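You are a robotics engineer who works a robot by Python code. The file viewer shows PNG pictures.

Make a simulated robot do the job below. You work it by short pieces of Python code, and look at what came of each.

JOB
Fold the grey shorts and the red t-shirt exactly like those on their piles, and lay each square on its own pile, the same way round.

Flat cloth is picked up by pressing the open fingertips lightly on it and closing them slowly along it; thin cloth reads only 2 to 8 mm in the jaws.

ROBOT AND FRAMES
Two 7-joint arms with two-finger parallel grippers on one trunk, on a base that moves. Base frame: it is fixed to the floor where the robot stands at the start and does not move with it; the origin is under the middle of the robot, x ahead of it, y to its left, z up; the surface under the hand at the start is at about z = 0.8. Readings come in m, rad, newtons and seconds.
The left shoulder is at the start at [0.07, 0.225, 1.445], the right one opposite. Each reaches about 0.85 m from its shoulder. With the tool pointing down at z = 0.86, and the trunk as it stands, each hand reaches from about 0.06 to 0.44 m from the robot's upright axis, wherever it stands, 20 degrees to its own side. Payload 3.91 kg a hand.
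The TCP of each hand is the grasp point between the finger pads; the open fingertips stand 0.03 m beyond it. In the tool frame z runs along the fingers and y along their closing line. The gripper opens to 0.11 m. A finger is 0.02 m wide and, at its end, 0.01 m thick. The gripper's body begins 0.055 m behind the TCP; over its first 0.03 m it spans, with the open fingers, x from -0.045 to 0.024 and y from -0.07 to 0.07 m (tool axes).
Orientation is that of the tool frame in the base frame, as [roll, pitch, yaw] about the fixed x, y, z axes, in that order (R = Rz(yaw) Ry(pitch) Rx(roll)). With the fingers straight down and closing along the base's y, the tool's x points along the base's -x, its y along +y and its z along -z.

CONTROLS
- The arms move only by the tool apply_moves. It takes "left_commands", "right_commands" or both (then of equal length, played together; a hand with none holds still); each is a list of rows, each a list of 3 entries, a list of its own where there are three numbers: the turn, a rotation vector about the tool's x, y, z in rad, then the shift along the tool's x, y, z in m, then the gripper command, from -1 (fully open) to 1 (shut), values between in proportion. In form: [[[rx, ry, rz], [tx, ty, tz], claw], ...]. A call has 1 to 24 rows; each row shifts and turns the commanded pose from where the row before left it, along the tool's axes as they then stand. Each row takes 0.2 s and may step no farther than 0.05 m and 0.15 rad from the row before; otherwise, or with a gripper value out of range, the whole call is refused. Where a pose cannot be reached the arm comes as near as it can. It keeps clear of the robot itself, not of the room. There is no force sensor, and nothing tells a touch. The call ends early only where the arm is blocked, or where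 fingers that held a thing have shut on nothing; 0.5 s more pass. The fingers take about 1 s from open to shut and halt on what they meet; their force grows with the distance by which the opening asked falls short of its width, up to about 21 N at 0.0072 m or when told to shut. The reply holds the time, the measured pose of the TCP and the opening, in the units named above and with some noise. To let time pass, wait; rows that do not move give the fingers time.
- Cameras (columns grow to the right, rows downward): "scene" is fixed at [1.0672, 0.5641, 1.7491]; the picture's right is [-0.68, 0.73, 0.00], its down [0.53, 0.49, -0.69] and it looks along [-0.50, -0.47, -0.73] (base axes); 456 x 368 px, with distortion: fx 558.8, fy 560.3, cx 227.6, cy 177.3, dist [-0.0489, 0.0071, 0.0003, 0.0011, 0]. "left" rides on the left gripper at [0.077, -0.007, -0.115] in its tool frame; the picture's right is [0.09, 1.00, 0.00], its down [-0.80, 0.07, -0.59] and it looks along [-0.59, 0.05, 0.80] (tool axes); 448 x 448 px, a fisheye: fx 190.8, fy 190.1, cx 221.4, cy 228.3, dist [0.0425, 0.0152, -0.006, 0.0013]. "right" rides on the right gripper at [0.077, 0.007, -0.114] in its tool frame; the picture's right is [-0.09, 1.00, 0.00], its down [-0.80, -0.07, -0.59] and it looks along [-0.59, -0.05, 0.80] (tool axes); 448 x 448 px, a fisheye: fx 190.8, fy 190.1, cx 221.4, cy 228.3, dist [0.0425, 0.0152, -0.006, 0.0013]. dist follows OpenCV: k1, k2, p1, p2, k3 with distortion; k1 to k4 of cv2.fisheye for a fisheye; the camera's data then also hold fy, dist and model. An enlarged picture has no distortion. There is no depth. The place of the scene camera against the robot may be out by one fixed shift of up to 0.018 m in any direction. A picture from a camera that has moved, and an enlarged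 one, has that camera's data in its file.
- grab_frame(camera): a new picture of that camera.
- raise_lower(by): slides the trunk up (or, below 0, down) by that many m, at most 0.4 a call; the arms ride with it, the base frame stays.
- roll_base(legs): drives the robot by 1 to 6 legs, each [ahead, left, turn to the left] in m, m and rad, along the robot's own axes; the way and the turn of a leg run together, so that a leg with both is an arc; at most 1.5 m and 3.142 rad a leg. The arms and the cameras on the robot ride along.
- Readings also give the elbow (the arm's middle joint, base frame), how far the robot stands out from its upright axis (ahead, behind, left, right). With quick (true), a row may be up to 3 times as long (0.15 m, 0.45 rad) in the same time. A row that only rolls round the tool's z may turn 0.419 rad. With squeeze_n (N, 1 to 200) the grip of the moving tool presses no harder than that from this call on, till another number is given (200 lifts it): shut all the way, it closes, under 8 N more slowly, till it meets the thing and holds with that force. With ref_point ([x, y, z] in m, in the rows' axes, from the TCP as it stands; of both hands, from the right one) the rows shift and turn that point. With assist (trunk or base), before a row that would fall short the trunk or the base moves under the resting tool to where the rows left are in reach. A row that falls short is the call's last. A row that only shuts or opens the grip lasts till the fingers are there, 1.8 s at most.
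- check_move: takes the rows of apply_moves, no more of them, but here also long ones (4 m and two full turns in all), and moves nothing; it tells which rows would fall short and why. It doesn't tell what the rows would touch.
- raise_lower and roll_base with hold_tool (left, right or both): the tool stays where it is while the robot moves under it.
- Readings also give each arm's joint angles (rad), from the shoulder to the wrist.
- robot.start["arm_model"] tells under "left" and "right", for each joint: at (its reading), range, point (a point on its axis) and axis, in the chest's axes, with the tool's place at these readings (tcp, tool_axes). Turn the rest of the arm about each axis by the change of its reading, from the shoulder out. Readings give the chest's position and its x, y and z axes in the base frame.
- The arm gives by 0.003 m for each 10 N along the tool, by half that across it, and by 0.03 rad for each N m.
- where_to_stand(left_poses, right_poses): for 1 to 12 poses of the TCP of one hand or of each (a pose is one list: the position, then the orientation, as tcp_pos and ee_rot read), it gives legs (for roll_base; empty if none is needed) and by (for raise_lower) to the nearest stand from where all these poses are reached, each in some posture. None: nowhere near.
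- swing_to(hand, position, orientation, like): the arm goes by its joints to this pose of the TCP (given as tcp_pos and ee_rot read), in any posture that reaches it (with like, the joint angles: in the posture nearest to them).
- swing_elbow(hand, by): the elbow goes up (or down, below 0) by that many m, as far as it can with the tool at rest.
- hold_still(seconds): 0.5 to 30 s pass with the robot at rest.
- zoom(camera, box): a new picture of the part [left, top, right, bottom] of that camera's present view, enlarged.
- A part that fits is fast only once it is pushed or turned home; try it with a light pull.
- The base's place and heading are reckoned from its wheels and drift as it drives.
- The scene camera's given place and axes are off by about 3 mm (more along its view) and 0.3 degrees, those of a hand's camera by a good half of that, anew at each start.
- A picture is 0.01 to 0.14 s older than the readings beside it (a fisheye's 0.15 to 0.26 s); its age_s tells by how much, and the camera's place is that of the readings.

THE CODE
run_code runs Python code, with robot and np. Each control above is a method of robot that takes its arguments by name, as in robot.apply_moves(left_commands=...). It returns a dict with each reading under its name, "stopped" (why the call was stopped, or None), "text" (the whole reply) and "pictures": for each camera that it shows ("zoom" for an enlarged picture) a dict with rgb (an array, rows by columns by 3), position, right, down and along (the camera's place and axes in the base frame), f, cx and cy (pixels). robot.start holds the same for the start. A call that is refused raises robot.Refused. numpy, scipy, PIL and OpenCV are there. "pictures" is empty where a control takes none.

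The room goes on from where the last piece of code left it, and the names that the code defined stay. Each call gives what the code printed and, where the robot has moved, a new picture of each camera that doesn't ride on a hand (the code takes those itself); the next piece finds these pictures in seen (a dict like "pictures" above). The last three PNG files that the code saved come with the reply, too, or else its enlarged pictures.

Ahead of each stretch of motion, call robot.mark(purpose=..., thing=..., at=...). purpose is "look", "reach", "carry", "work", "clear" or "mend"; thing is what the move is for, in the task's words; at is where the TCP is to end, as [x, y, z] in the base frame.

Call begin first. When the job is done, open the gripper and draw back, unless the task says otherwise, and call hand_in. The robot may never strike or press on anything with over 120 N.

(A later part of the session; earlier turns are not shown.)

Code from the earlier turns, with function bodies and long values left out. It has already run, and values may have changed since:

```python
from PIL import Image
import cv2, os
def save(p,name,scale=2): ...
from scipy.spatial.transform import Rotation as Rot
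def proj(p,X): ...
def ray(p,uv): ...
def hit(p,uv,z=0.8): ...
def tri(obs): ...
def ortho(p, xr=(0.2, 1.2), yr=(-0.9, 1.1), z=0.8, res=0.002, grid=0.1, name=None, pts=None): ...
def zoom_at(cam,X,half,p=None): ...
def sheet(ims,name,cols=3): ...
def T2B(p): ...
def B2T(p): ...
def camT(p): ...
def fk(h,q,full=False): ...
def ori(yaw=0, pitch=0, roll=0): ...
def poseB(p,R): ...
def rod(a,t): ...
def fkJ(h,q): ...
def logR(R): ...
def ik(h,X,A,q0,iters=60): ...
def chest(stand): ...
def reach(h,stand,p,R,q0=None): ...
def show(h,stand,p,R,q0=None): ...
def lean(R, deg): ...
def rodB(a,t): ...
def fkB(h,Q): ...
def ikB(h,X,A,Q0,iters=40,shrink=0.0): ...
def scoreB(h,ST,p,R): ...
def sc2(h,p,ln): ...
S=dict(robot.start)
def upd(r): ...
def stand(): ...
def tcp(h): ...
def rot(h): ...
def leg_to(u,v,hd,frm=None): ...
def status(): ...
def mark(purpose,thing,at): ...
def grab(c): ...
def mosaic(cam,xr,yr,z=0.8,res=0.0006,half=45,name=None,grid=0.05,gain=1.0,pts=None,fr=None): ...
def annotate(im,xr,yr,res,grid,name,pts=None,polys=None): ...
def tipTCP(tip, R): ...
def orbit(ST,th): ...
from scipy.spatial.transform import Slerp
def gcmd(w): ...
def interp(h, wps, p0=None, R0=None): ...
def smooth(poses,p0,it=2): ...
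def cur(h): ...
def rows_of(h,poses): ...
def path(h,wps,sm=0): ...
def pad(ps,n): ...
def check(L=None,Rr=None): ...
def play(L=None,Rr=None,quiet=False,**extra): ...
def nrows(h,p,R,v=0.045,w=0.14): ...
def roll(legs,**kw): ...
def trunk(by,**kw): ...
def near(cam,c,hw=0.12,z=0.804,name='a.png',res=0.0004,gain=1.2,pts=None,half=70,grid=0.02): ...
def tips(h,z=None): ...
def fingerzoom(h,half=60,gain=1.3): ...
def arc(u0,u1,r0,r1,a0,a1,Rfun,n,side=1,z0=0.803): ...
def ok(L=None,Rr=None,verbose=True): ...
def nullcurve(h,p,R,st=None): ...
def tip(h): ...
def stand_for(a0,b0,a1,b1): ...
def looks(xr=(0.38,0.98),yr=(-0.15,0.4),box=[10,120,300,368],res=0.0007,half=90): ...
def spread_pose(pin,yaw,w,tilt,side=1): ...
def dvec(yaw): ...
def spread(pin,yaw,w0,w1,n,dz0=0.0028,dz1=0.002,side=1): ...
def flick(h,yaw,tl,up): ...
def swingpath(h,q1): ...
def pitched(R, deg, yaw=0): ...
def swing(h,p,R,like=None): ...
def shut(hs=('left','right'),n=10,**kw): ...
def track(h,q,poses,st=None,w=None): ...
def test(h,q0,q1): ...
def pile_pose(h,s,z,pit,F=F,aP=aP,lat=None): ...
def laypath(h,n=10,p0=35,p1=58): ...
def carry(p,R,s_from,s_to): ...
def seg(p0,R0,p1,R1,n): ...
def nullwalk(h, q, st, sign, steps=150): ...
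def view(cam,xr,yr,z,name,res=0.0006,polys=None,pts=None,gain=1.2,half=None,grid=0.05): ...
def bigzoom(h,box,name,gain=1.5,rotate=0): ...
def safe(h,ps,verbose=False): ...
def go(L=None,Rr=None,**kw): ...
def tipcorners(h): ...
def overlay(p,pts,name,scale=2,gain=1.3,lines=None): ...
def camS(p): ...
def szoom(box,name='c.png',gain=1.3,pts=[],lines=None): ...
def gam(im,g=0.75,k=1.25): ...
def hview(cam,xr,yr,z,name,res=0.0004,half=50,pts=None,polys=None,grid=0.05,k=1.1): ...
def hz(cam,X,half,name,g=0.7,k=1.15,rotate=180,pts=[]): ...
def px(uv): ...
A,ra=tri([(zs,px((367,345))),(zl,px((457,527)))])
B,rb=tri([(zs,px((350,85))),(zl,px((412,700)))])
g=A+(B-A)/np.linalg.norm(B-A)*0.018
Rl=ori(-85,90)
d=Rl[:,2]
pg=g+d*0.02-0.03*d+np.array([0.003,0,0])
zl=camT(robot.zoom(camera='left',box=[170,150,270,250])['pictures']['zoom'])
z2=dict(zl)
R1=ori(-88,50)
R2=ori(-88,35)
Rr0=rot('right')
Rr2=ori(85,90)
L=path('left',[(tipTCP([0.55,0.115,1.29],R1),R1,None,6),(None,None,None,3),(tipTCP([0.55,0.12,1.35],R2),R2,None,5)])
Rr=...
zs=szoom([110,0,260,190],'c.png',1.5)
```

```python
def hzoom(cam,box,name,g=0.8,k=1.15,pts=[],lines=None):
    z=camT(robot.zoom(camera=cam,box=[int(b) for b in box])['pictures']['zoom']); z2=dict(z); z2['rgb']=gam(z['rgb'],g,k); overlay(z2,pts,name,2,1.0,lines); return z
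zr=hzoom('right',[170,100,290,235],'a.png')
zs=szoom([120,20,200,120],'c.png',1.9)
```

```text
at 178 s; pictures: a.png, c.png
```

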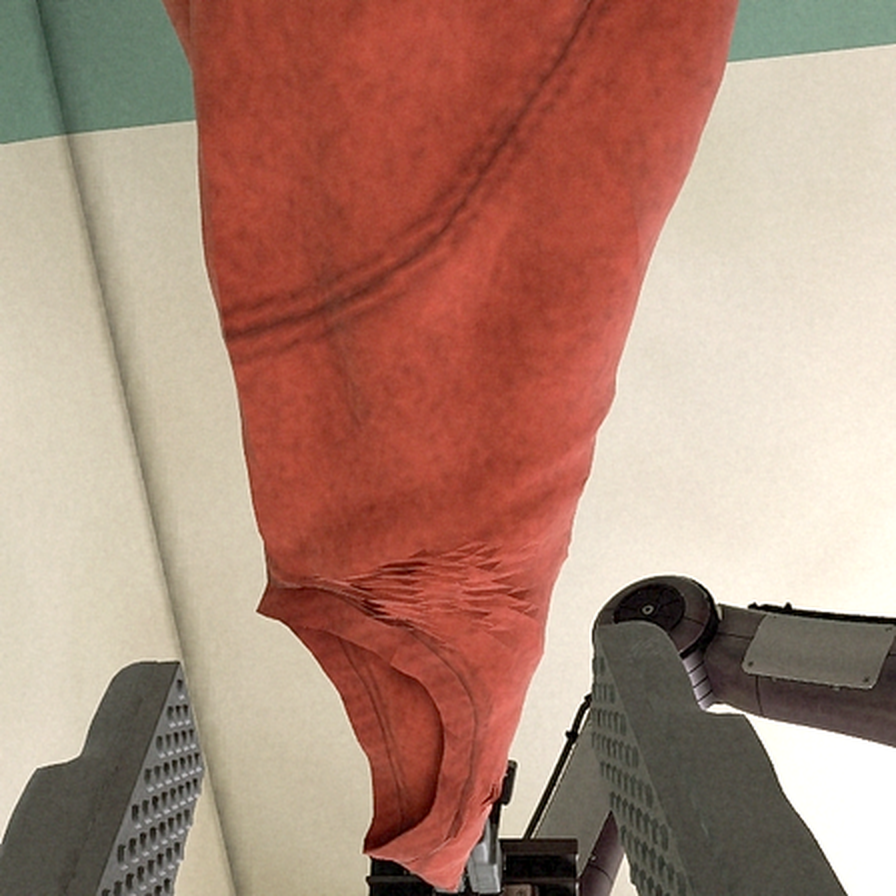

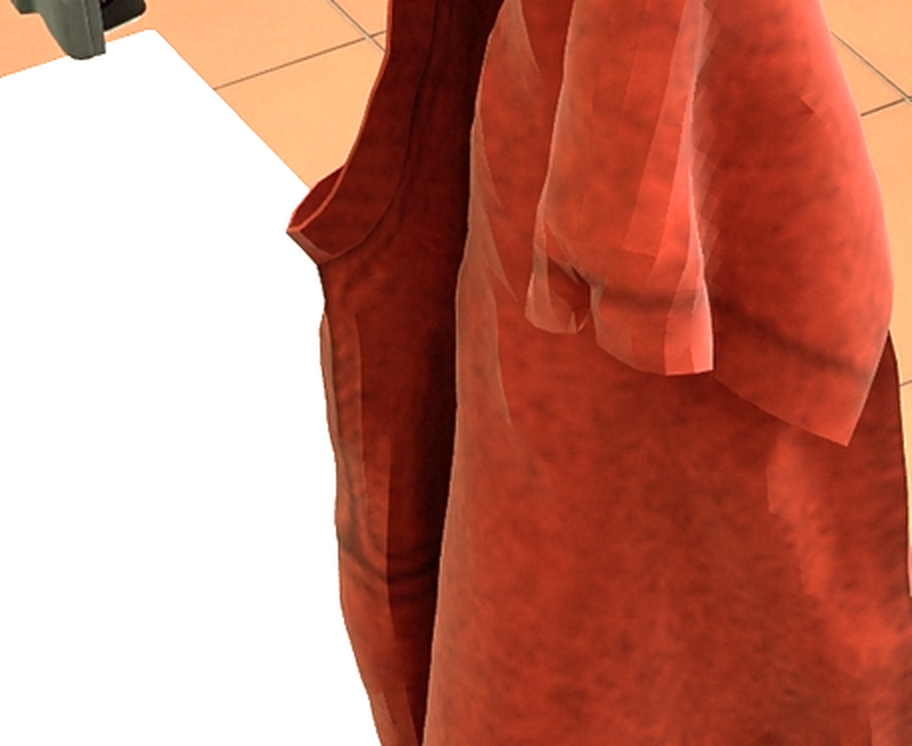

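```python
print(tri([(zs,px((288,232))),(zr,px((258,612)))]),tri([(zs,px((345,548))),(zr,px((225,335)))]))
R2=ori(-163,12)
L=path('left',[(tipTCP([0.55,0.12,1.345],R2),R2,None,11)]); safe('left',L,True)
Rr=path('right',[([0.55,-0.12,1.14],ori(92,90),None,11)])
go(L,Rr); upd(robot.hold_still(seconds=1.5)); status()
zr=hzoom('right',[160,90,300,235],'a.png'); zs=szoom([110,0,260,190],'c.png',1.6)
```

```text
(array([0.61311149, 0.07553662, 1.22815083]), array([0.0008, 0.0008])) (array([0.60915565, 0.07525494, 1.13956767]), array([0.0012, 0.0012]))
left elbow vmax 0.50 zmin 1.48 q [ 2.29  0.07 -2.05  1.3  -1.45  1.   -0.19] err 0.000
left 11 rows; max turn 0.124 step 0.002
right 11 rows; max turn 0.011 step 0.003
every row is in reach
left off [-0.0016 -0.0021 -0.0006] ang 0.007 open 0.0029
right off [-0.0009 -0.002  -0.0009] ang 0.005 open 0.0603
t 182.7 stand [0.085 0.113 0.035 1.441]
  left [0.5546 0.1197 1.374 ] z [-0.2  -0.05 -0.98] y [ 0.29 -0.96 -0.01] open 0.0029 q [ 2.41  0.07 -2.16  1.44 -1.2   1.1  -0.  ] elb [0.36 0.34 1.66]
  right [ 0.5486 -0.1211  1.1397] z [-0.03  1.    0.  ] y [-1.   -0.03 -0.  ] open 0.0603 q [ 0.92  1.14 -1.55  1.39 -0.13  1.35  0.82] elb [ 0.27 -0.38  1.36]
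at 183 s; pictures: scene, a.png, c.png
```

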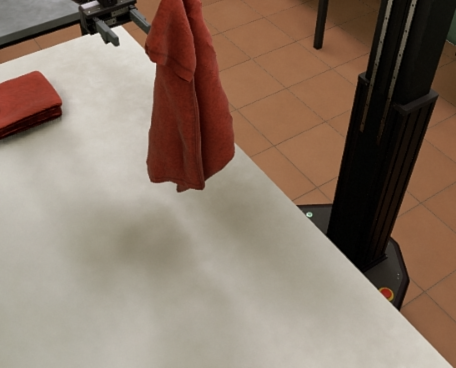

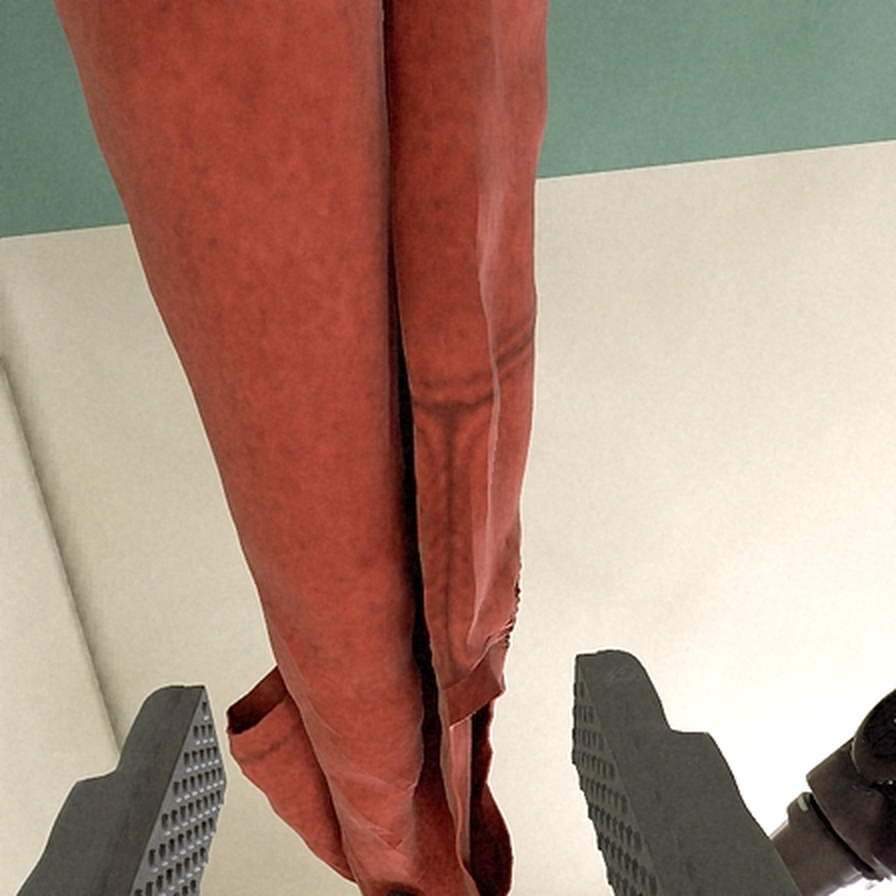

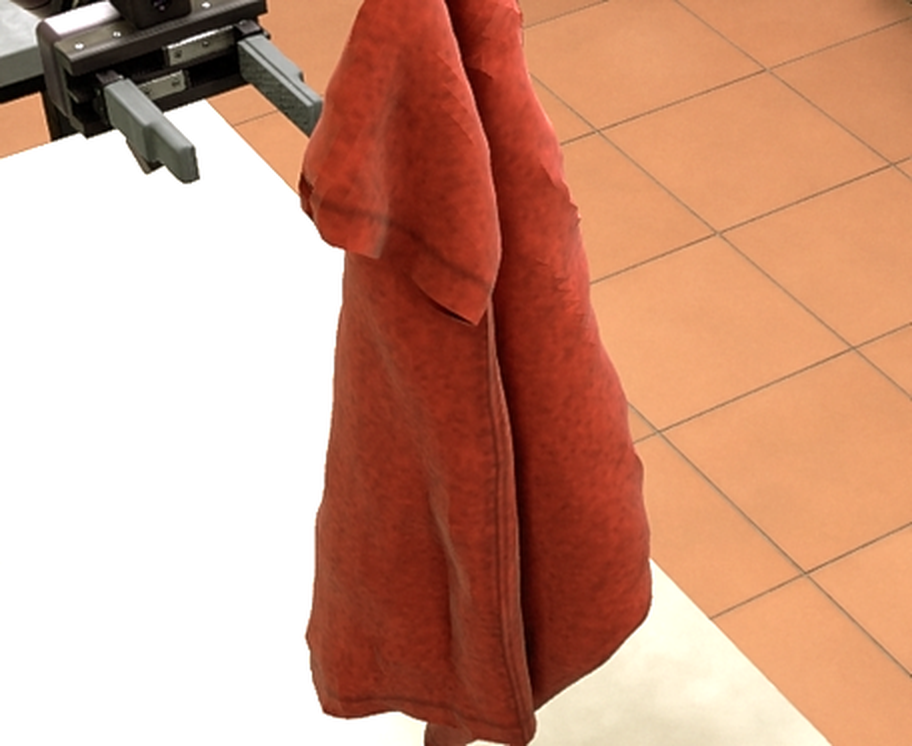

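```python
obsA=[(zr,px((455,410)))]; obsC=[(zr,px((449,725)))]
d=ray(zr,px((455,410))); print(zr['position'],d,[np.round(zr['position']+d*(vv-zr['position'][1])/d[1],3) for vv in (0.03,0.05,0.07)])
X=zr['position']+d*(0.05-zr['position'][1])/d[1]
mark('reach','red t-shirt',[X[0],0.04,1.155])
go(None,path('right',[([X[0],-0.035,1.155],ori(92,90),gcmd(0.045),4)]))
zr2=hzoom('right',[160,90,300,235],'a.png')
```

```text
[ 0.54650699 -0.23563098  1.0619    ] [-0.0786998   0.97671643  0.19957793] [array([0.525, 0.03 , 1.116]), array([0.523, 0.05 , 1.12 ]), array([0.522, 0.07 , 1.124])]
right 4 rows; max turn 0.000 step 0.023
every row is in reach
right off [-0.0013 -0.0015  0.    ] ang 0.007 open 0.0447
at 185 s; pictures: scene, a.png
```

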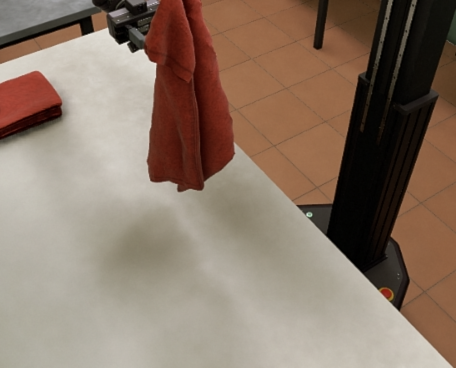

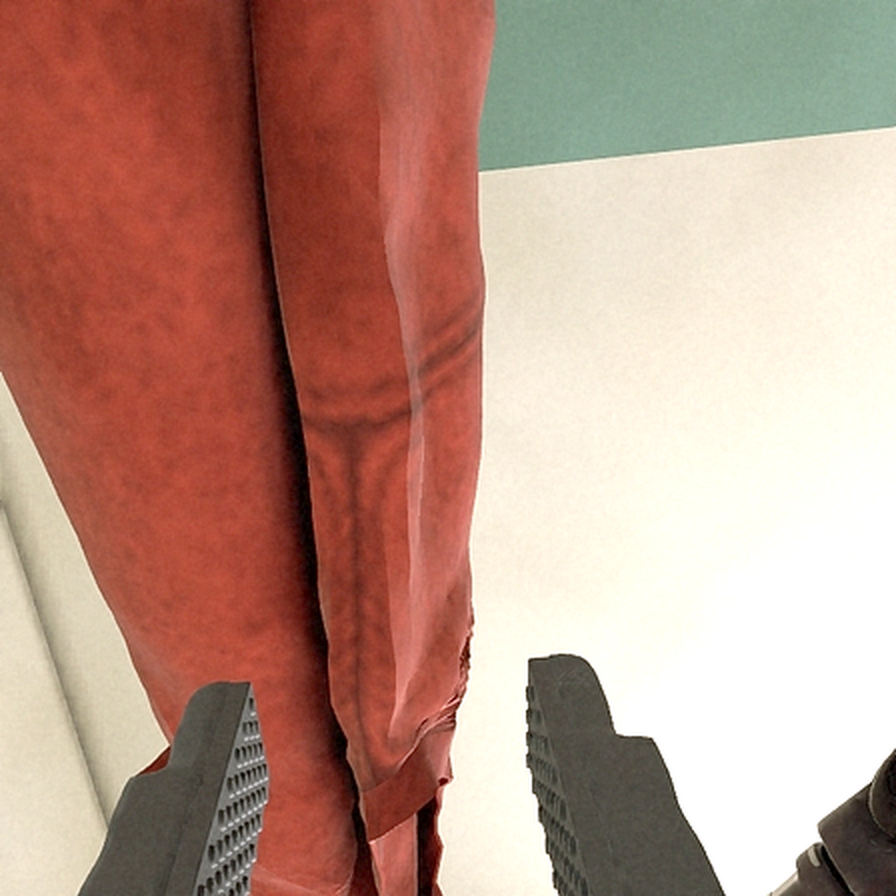

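```python
A,ra=tri([(zr,px((455,410))),(zr2,px((353,430)))]); Cc,rc=tri([(zr,px((449,725))),(zr2,px((367,840)))]); print(A,ra,Cc,rc,np.linalg.norm(A-Cc))
# depth of the bulge by feature matching
def match(z1,z2,box1,zr_=(0.0,0.2)):
    g1=cv2.GaussianBlur(z1['rgb'][...,0].astype(np.float32),(0,0),0.8); g2=cv2.GaussianBlur(z2['rgb'][...,0].astype(np.float32),(0,0),0.8)
    g1=g1-cv2.GaussianBlur(g1,(0,0),5); g2=g2-cv2.GaussianBlur(g2,(0,0),7)
    us,vs=np.meshgrid(np.arange(box1[0],box1[2]),np.arange(box1[1],box1[3]))
    D=((us-z1['cx'])/z1['f'])[...,None]*z1['right']+((vs-z1['cy'])/z1['f'])[...,None]*z1['down']+z1['along']
    a=g1[vs,us]; a=a-a.mean(); out=[]
    for vv in np.arange(zr_[0],zr_[1],0.003):
        X=z1['position']+D*((vv-z1['position'][1])/D[...,1])[...,None]; uv=proj(z2,X).astype(np.float32)
        b=cv2.remap(g2,uv[...,0],uv[...,1],cv2.INTER_LINEAR); b=b-b.mean(); out.append(((a*b).sum()/np.sqrt((a*a).sum()*(b*b).sum()+1e-9),X.mean((0,1))))
    c,X=max(out,key=lambda x:x[0]); return round(float(c),2),np.round(X,3)
for box in [(165,190,192,250),(135,170,165,230),(210,185,243,240),(170,130,190,190)]: print(box,match(zr,zr2,box))
```

```text
[0.52418137 0.04169617 1.11836607] [0.0002 0.0002] [0.53085043 0.04375192 1.21529506] [0.0005 0.0005] 0.09717989792972932
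(165, 190, 192, 250) (0.84, array([0.552, 0.06 , 1.128]))
(135, 170, 165, 230) (0.76, array([0.567, 0.057, 1.115]))
(210, 185, 243, 240) (0.96, array([0.524, 0.054, 1.125]))
(170, 130, 190, 190) (0.84, array([0.548, 0.06 , 1.097]))
at 185 s; pictures: none, as the robot has not moved
```

```python
Rr_=ori(90,90); pg=np.array([0.525,0.061,1.137])-0.03*Rr_[:,2]
go(None,path('right',[(pg-[0,0.03,0],Rr_,gcmd(0.04),2),(pg,Rr_,None,3)]))
zr3=hzoom('right',[170,150,270,250],'b.png',0.7,1.2)
shut(('right',),5); status()
zr3=hzoom('right',[170,150,270,250],'a.png',0.7,1.2)
```

```text
right 5 rows; max turn 0.017 step 0.020
every row is in reach
right off [-0.0009 -0.0004  0.0006] ang 0.010 open 0.0398
right off [-0.0012 -0.0017  0.0008] ang 0.002 open 0.0
t 189.3 stand [0.085 0.113 0.035 1.441]
  left [0.5546 0.1197 1.374 ] z [-0.2  -0.05 -0.98] y [ 0.29 -0.96 -0.01] open 0.0029 q [ 2.41  0.07 -2.16  1.44 -1.2   1.1  -0.  ] elb [0.36 0.34 1.66]
  right [0.5238 0.0293 1.1378] z [ 0.  1. -0.] y [-1.  0. -0.] open 0.0 q [ 0.84  1.03 -1.52  1.67 -0.04  0.93  0.85] elb [ 0.28 -0.36  1.33]
at 189 s; pictures: scene, b.png, a.png
```

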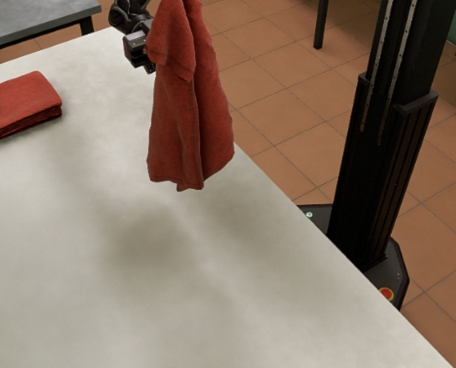

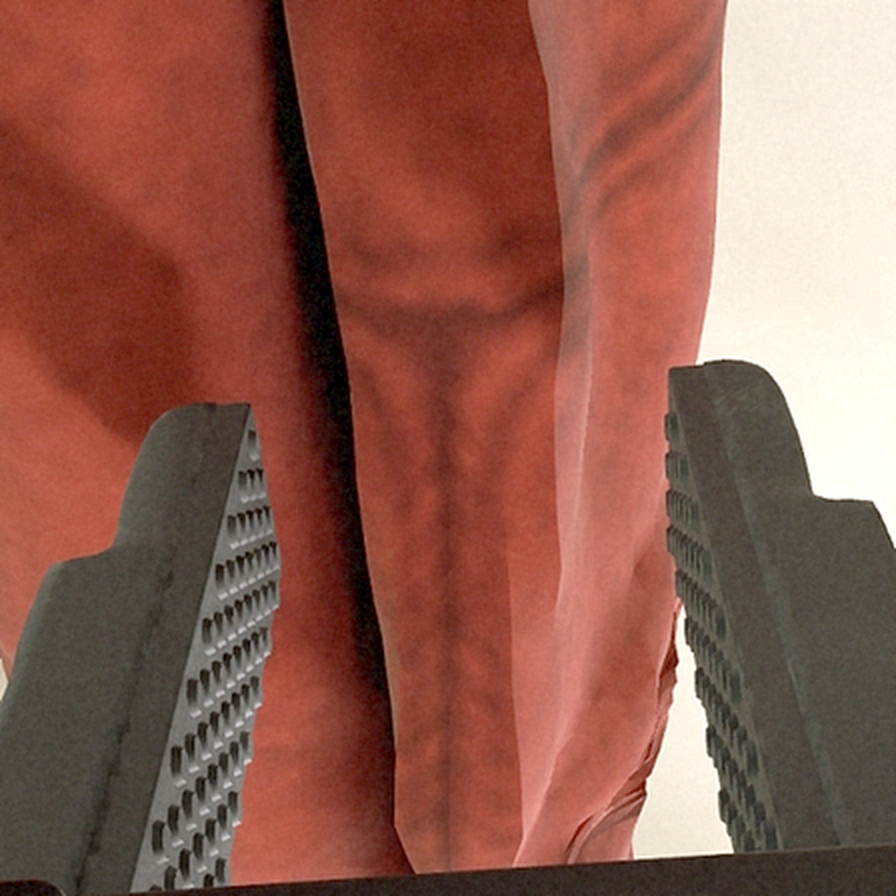

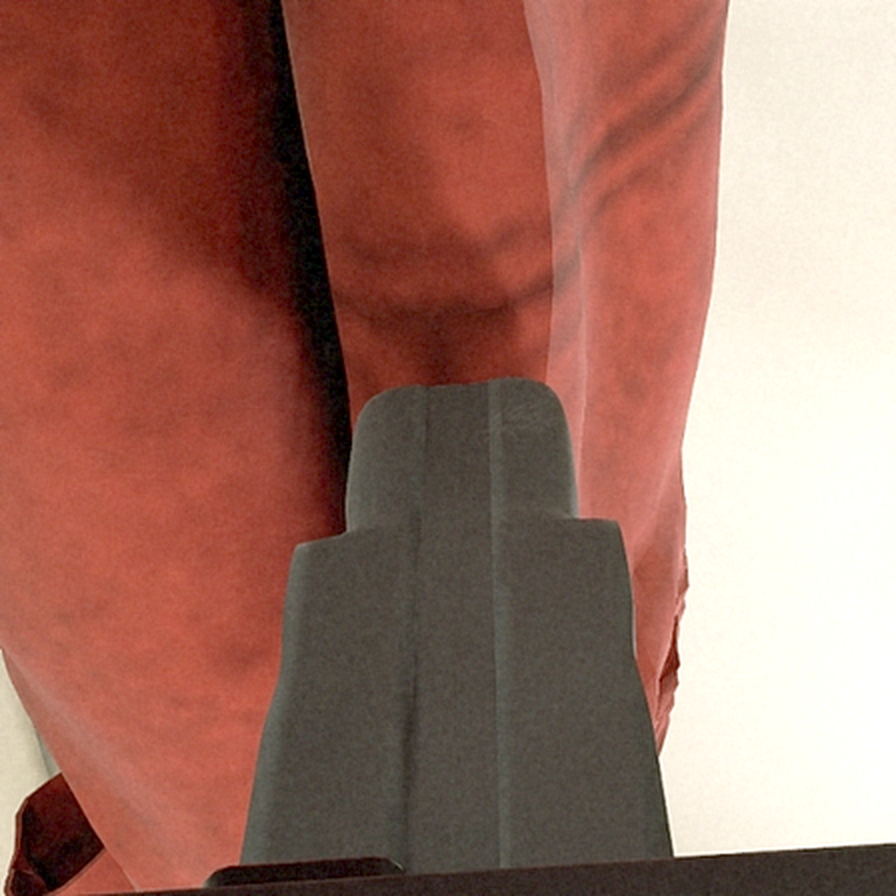

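```python
print(tri([(zr,px((455,410))),(zr3,px((440,322)))]),tri([(zr2,px((353,430))),(zr3,px((440,322)))]))
zr4=hzoom('right',[160,90,300,235],'a.png')
for box in [(165,190,192,215),(210,185,243,215)]: print(box,match(zr,zr4,box))
for box in [(158,190,200,230),(100,170,130,230)]: print(box,match(zr2,zr4,box))
print(zr3['position'],tip('right'))
save(grab('left'),'b.png')
```

```text
(array([0.52405196, 0.05649555, 1.12088913]), array([0.0013, 0.0013])) (array([0.52497932, 0.06162952, 1.12235015]), array([0.0004, 0.0004]))
(165, 190, 192, 215) (0.26, array([0.552, 0.138, 1.133]))
(210, 185, 243, 215) (0.6, array([0.523, 0.063, 1.12 ]))
(158, 190, 200, 230) (0.76, array([0.523, 0.063, 1.121]))
(100, 170, 130, 230) (0.44, array([0.55 , 0.069, 1.116]))
[ 0.51778706 -0.08558987  1.0607    ] [0.52383986 0.05929618 1.13777224]
at 189 s; pictures: a.png, b.png
```

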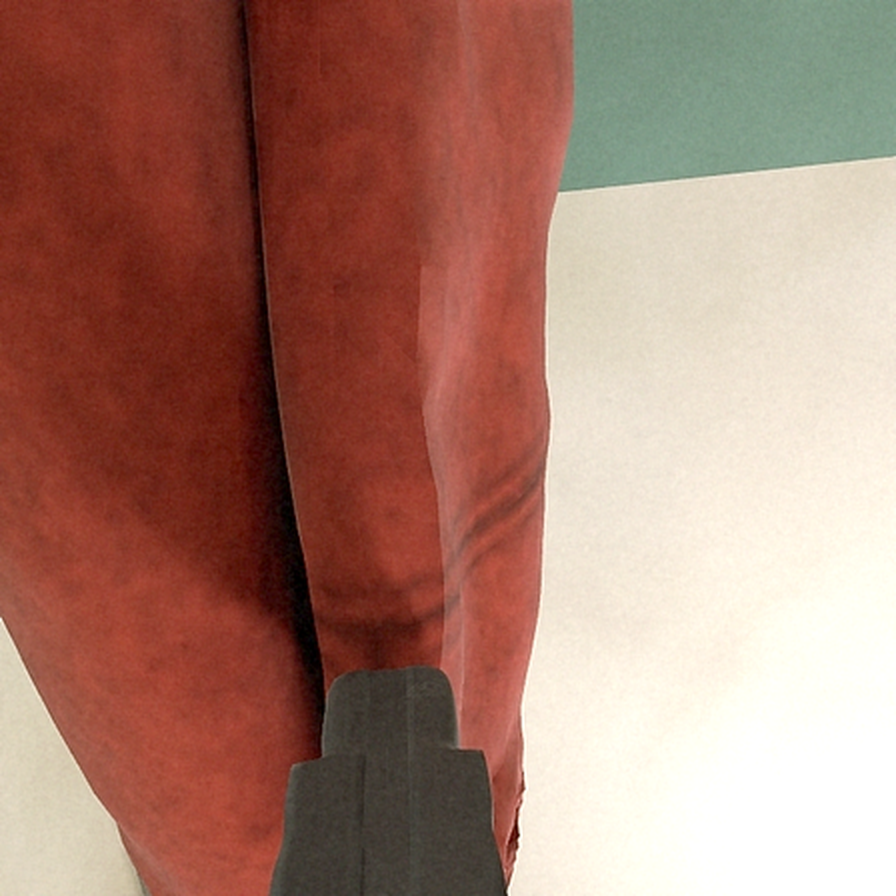

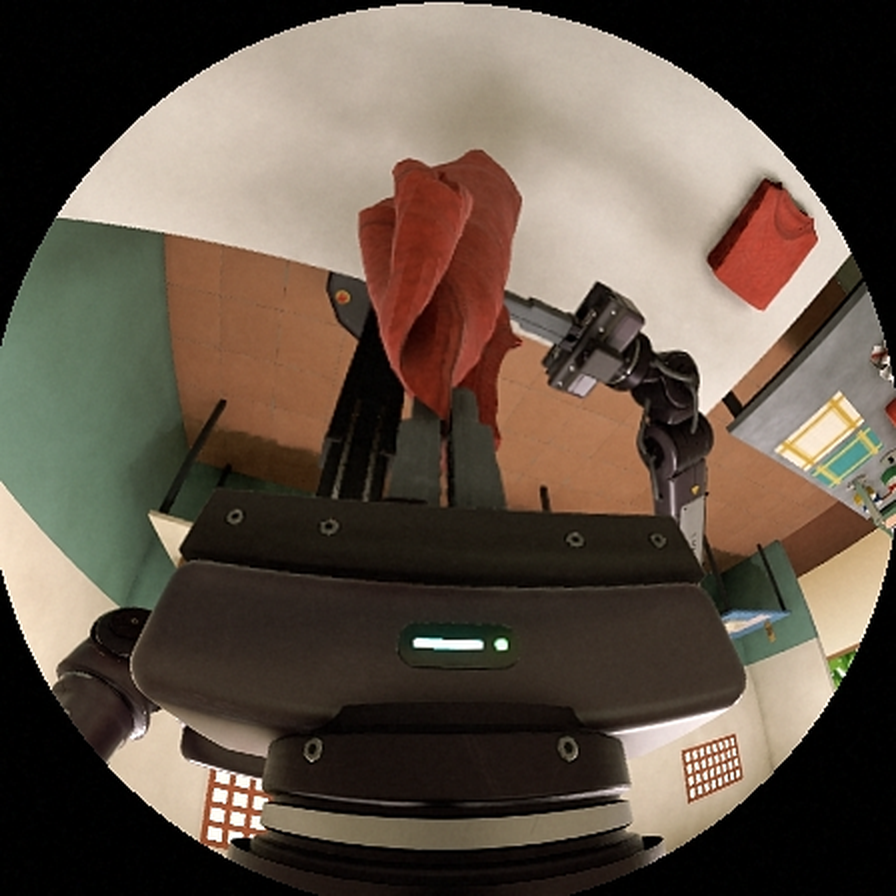

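```python
mark('mend','red t-shirt',[0.52,0.055,1.14])
pg=np.array([0.5205,0.085,1.14])-0.03*Rr_[:,2]
go(None,path('right',[(pg-[0,0.025,0],Rr_,gcmd(0.036),3),(None,None,None,1),(pg,Rr_,None,3)]))
zr3=hzoom('right',[170,150,270,250],'b.png',0.7,1.2)
zl=hzoom('left',[225,120,300,195],'a.png')
```

```text
right 7 rows; max turn 0.000 step 0.008
every row is in reach
right off [-0.0016 -0.0011  0.0008] ang 0.002 open 0.0359
at 192 s; pictures: scene, b.png, a.png
```

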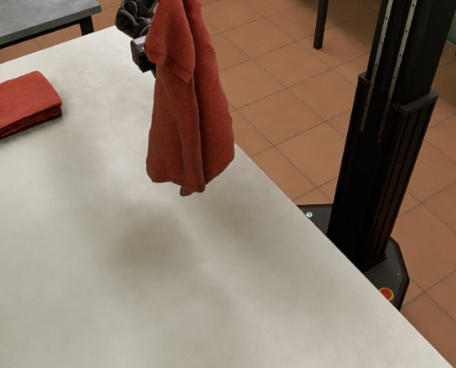

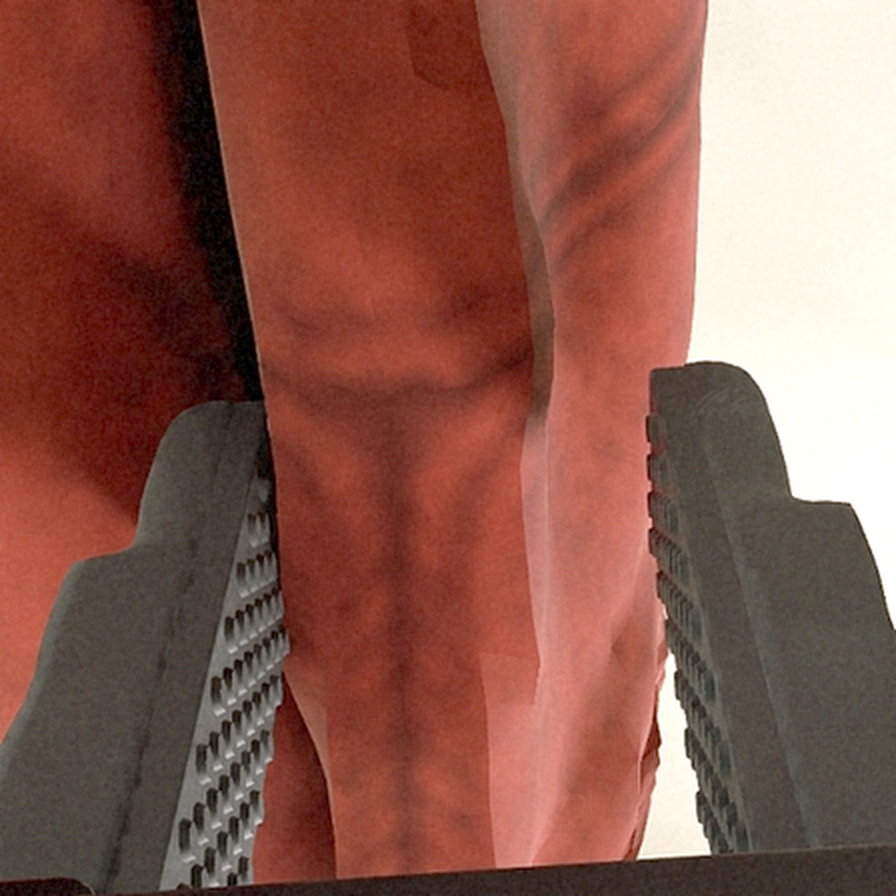

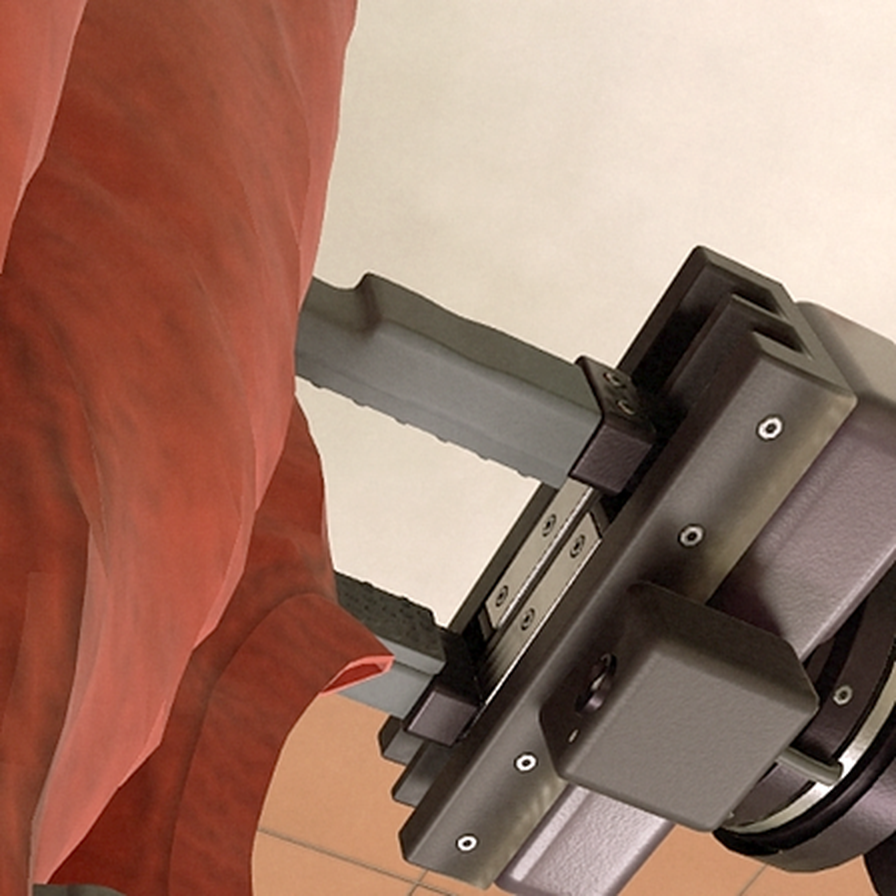

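```python
shut(('right',),4); status()
zr3=hzoom('right',[170,150,270,250],'b.png',0.7,1.2)
```

```text
right off [-0.0012 -0.0007  0.0008] ang 0.002 open 0.0026
t 195.6 stand [0.085 0.113 0.035 1.441]
  left [0.5546 0.1196 1.374 ] z [-0.2  -0.05 -0.98] y [ 0.29 -0.96 -0.01] open 0.0029 q [ 2.41  0.07 -2.16  1.44 -1.2   1.1  -0.  ] elb [0.36 0.34 1.66]
  right [0.5193 0.0543 1.1408] z [0. 1. 0.] y [-1.  0. -0.] open 0.0026 q [ 0.84  0.99 -1.51  1.7  -0.05  0.86  0.84] elb [ 0.29 -0.35  1.32]
at 196 s; pictures: scene, b.png
```

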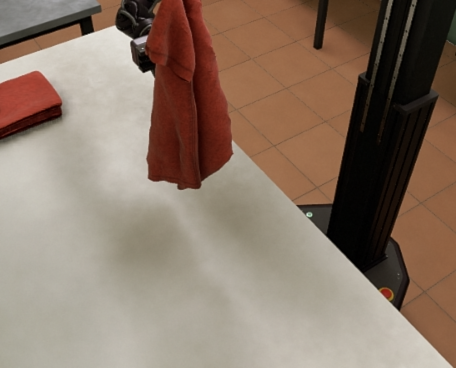

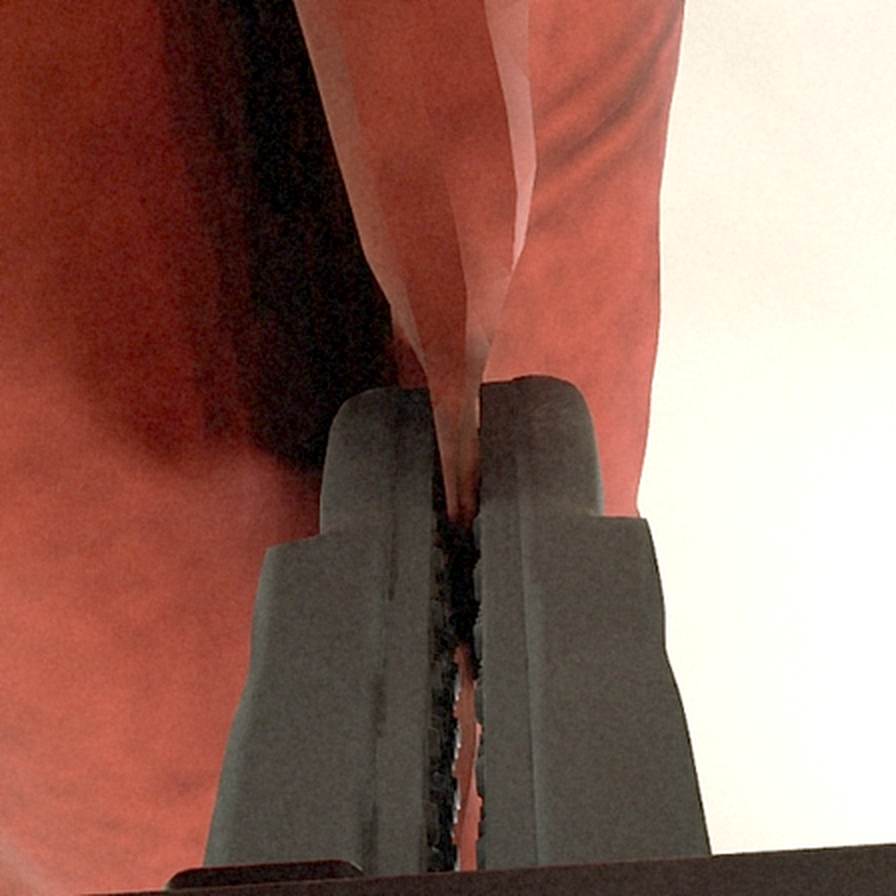

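```python
mark('work','red t-shirt',[0.58,0.11,1.33])
def hold2(c,half,pit,inw=15,yaw=0):
    a=np.radians(yaw); lt=np.array([-np.sin(a),np.cos(a),0]); out={}
    for h,s in (('left',1),('right',-1)):
        R=pitched(ori(yaw-90*s,inw),pit,yaw); out[h]=(tipTCP(np.array(c)+s*half*lt,R),R)
    return out
tg=hold2([0.60,0.11,1.30],0.105,25)
tl0,tr0=tip('left'),tip('right'); tl1=tg['left'][0]+0.03*tg['left'][1][:,2]; tr1=tg['right'][0]+0.03*tg['right'][1][:,2]
n=14; L=[];Rr=[]
sl={h:Slerp([0,1],Rot.from_matrix([cur(h)[1],tg[h][1]])) for h in tg}
for k in range(1,n+1):
    s=k/n; a=tl0+(tl1-tl0)*s; d=(tr0-tl0)*(1-s)+(tr1-tl1)*s; d=d/np.linalg.norm(d)*(0.209-0.03*np.sin(np.pi*s))
    Ra,Rb=sl['left'](s).as_matrix(),sl['right'](s).as_matrix(); L.append((tipTCP(a,Ra),Ra,1.0)); Rr.append((tipTCP(a+d,Rb),Rb,1.0))
safe('left',L,True); safe('right',Rr,True)
go(L,Rr); upd(robot.hold_still(seconds=1.0)); status()
zs=szoom([70,0,310,220],'c.png',1.5); sheet([grab('left')['rgb'],grab('right')['rgb']],'a.png')
```

```text
left elbow vmax 0.54 zmin 1.57 q [ 2.22  0.79 -1.95  2.02 -1.05  0.13  1.23] err 0.000
right elbow vmax -0.32 zmin 1.34 q [ 1.81  0.83 -1.45  1.99 -1.36 -0.02  1.13] err 0.000
left 14 rows; max turn 0.095 step 0.009
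right 14 rows; max turn 0.098 step 0.017
every row is in reach
left off [-0.0002 -0.002  -0.0001] ang 0.007 open 0.0029
right off [-0.0003 -0.0009 -0.0004] ang 0.002 open 0.0026
t 200.7 stand [0.085 0.113 0.035 1.441]
  left [0.5874 0.2207 1.3263] z [ 0.41 -0.26 -0.87] y [ 0.91 -0.    0.42] open 0.0029 q [ 2.25  0.8  -1.96  2.07 -1.05  0.13  1.26] elb [0.33 0.54 1.58]
  right [ 0.5869 -0.0028  1.326 ] z [ 0.41  0.26 -0.88] y [-0.91  0.   -0.42] open 0.0026 q [ 1.87  0.86 -1.51  2.04 -1.34  0.    1.17] elb [ 0.36 -0.33  1.51]
at 201 s; pictures: scene, c.png, a.png
```

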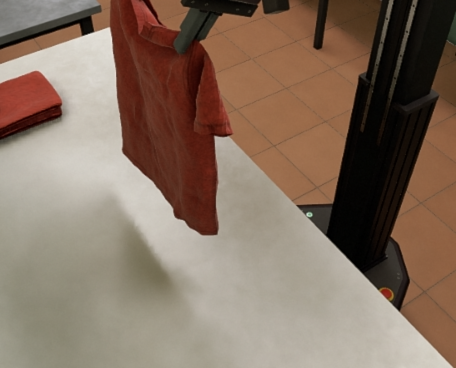

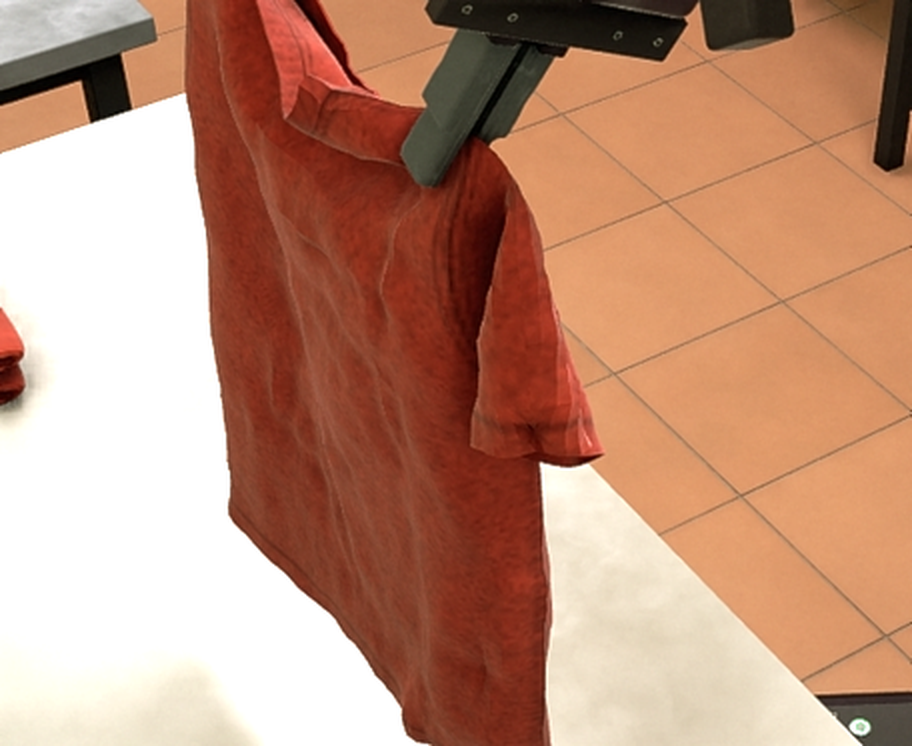

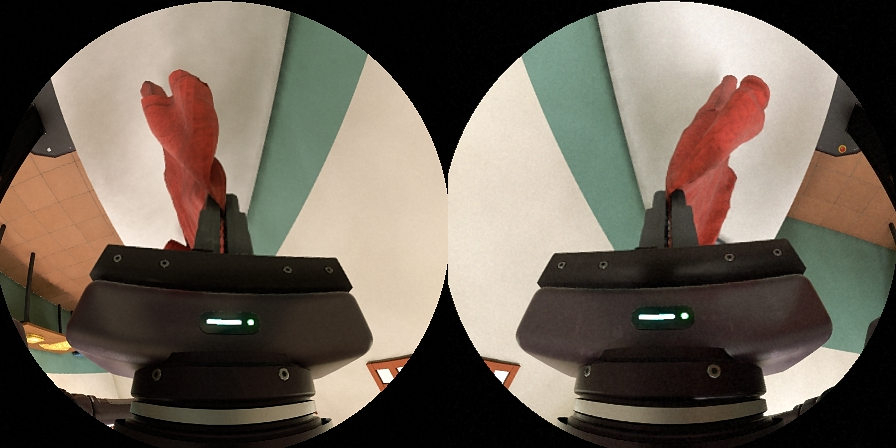

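```python
zs=szoom([105,110,245,250],'a.png',1.7); zs=szoom([100,0,215,90],'b.png',1.7)
zs_all=camS(grab('scene'))
def onplane(p,uv,axis,val):
    d=ray(p,uv); return p['position']+d*(val-p['position'][axis])/d[axis]
print([np.round(onplane(zs_all,uv,0,0.61),3) for uv in [(122,151),(217,234),(200,233),(232,135)]])
```

```text
[array([ 0.61, -0.1 ,  0.86]), array([0.61 , 0.301, 0.987]), array([0.61 , 0.242, 0.926]), array([0.61 , 0.344, 1.246])]
at 201 s; pictures: a.png, b.png
```

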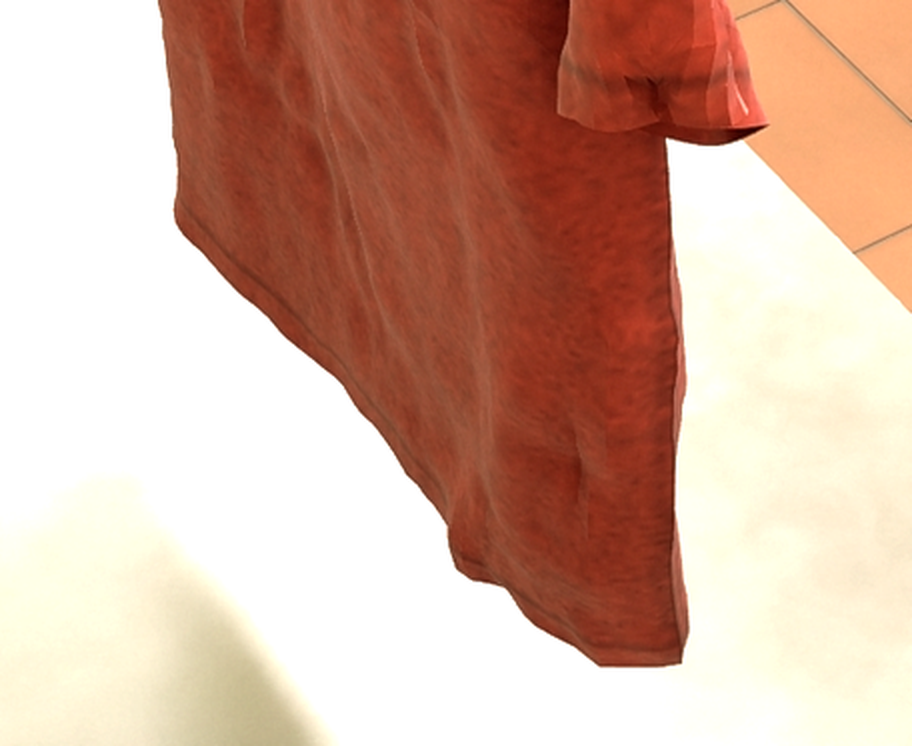

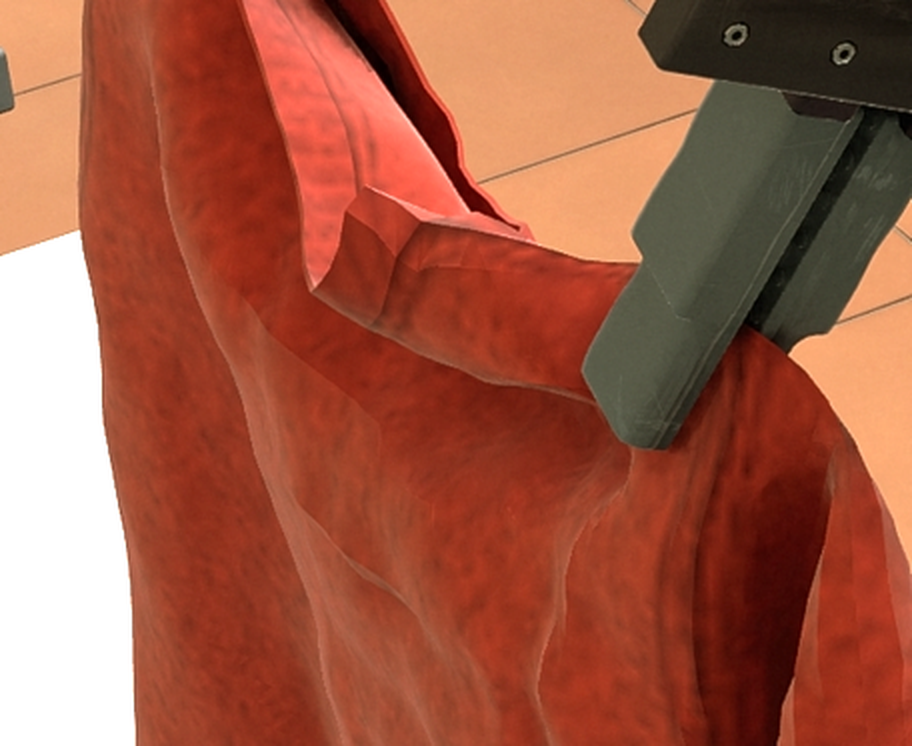

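```python
def lay(way,half=0.103,vc=0.11):
    # way: list of (u, z, pitch, rows)
    PS={}
    for h in ('left','right'):
        PS[h]=path(h,[(*hold2([u,vc,z],half,pt,12)[h],None,n) for u,z,pt,n in way],sm=1)
    return PS
PS=lay([(0.90,1.29,50,8),(0.925,1.23,55,2),(0.70,1.01,55,8),(0.53,0.86,55,6)])
for h in PS: safe(h,PS[h],True)
ok(PS['left'],PS['right'])
for h in PS:
    o=track(h,S[h+'_joint angles'],PS[h]); print(np.round([x[0] for x in o[::4]],2))
```

```text
left elbow vmax 0.53 zmin 1.27 q [ 0.95  0.41 -2.54  1.44  0.84 -0.87  0.16] err 0.000
right elbow vmax -0.20 zmin 1.26 q [ 0.89  0.48 -2.43  1.44  0.85 -0.8   0.05] err 0.000
left 24 rows; max turn 0.055 step 0.039
right 24 rows; max turn 0.055 step 0.039
every row is in reach
[[ 2.2   0.74 -1.99  1.93 -1.    0.09  1.17]
 [ 2.04  0.53 -2.06  1.47 -0.76 -0.02  0.94]
 [ 1.8   0.28 -2.13  0.95 -0.46 -0.02  0.77]
 [ 1.68  0.44 -2.21  1.31 -0.24 -0.36  0.75]
 [ 1.54  0.5  -2.37  1.57  0.05 -0.66  0.66]
 [ 1.28  0.45 -2.55  1.59  0.5  -0.86  0.43]]
[[ 1.84  0.8  -1.54  1.89 -1.27 -0.06  1.06]
 [ 1.77  0.6  -1.64  1.43 -0.99 -0.19  0.72]
 [ 1.63  0.36 -1.73  0.93 -0.61 -0.16  0.45]
 [ 1.46  0.55 -1.83  1.31 -0.33 -0.42  0.45]
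 [ 1.3   0.67 -2.02  1.58  0.03 -0.65  0.33]
 [ 1.1   0.61 -2.28  1.6   0.53 -0.77  0.14]]
at 201 s; pictures: scene
```

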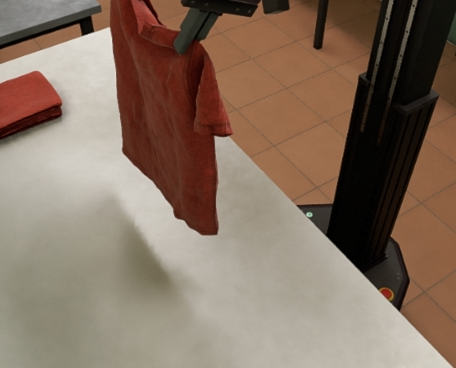

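```python
mark('work','red t-shirt',[0.48,0.11,0.84])
go(PS['left'],PS['right']); status()
zs=szoom([50,110,310,350],'c.png',1.3); sheet([grab('left')['rgb'],grab('right')['rgb']],'a.png')
hview('scene',(0.35,1.0),(-0.22,0.44),0.803,'b.png',res=0.0007,half=80)
```

```text
left 24 rows; max turn 0.055 step 0.039
right 24 rows; max turn 0.055 step 0.039
every row is in reach
left off [-0.0004 -0.0021 -0.0002] ang 0.002 open 0.0029
right off [-0.0003 -0.0003 -0.0008] ang 0.001 open 0.0026
t 206.2 stand [0.085 0.113 0.035 1.441]
  left [0.5056 0.2171 0.8766] z [ 0.8  -0.21 -0.56] y [ 0.57 -0.    0.82] open 0.0029 q [ 0.71  0.56 -2.17  1.46  0.87 -0.69 -0.18] elb [0.32 0.48 1.24]
  right [5.057e-01 5.000e-04 8.760e-01] z [ 0.8   0.21 -0.56] y [-0.57 -0.   -0.82] open 0.0026 q [ 0.71  0.58 -2.18  1.46  0.87 -0.68 -0.17] elb [ 0.32 -0.26  1.24]
at 207 s; pictures: scene, c.png, a.png, b.png
```

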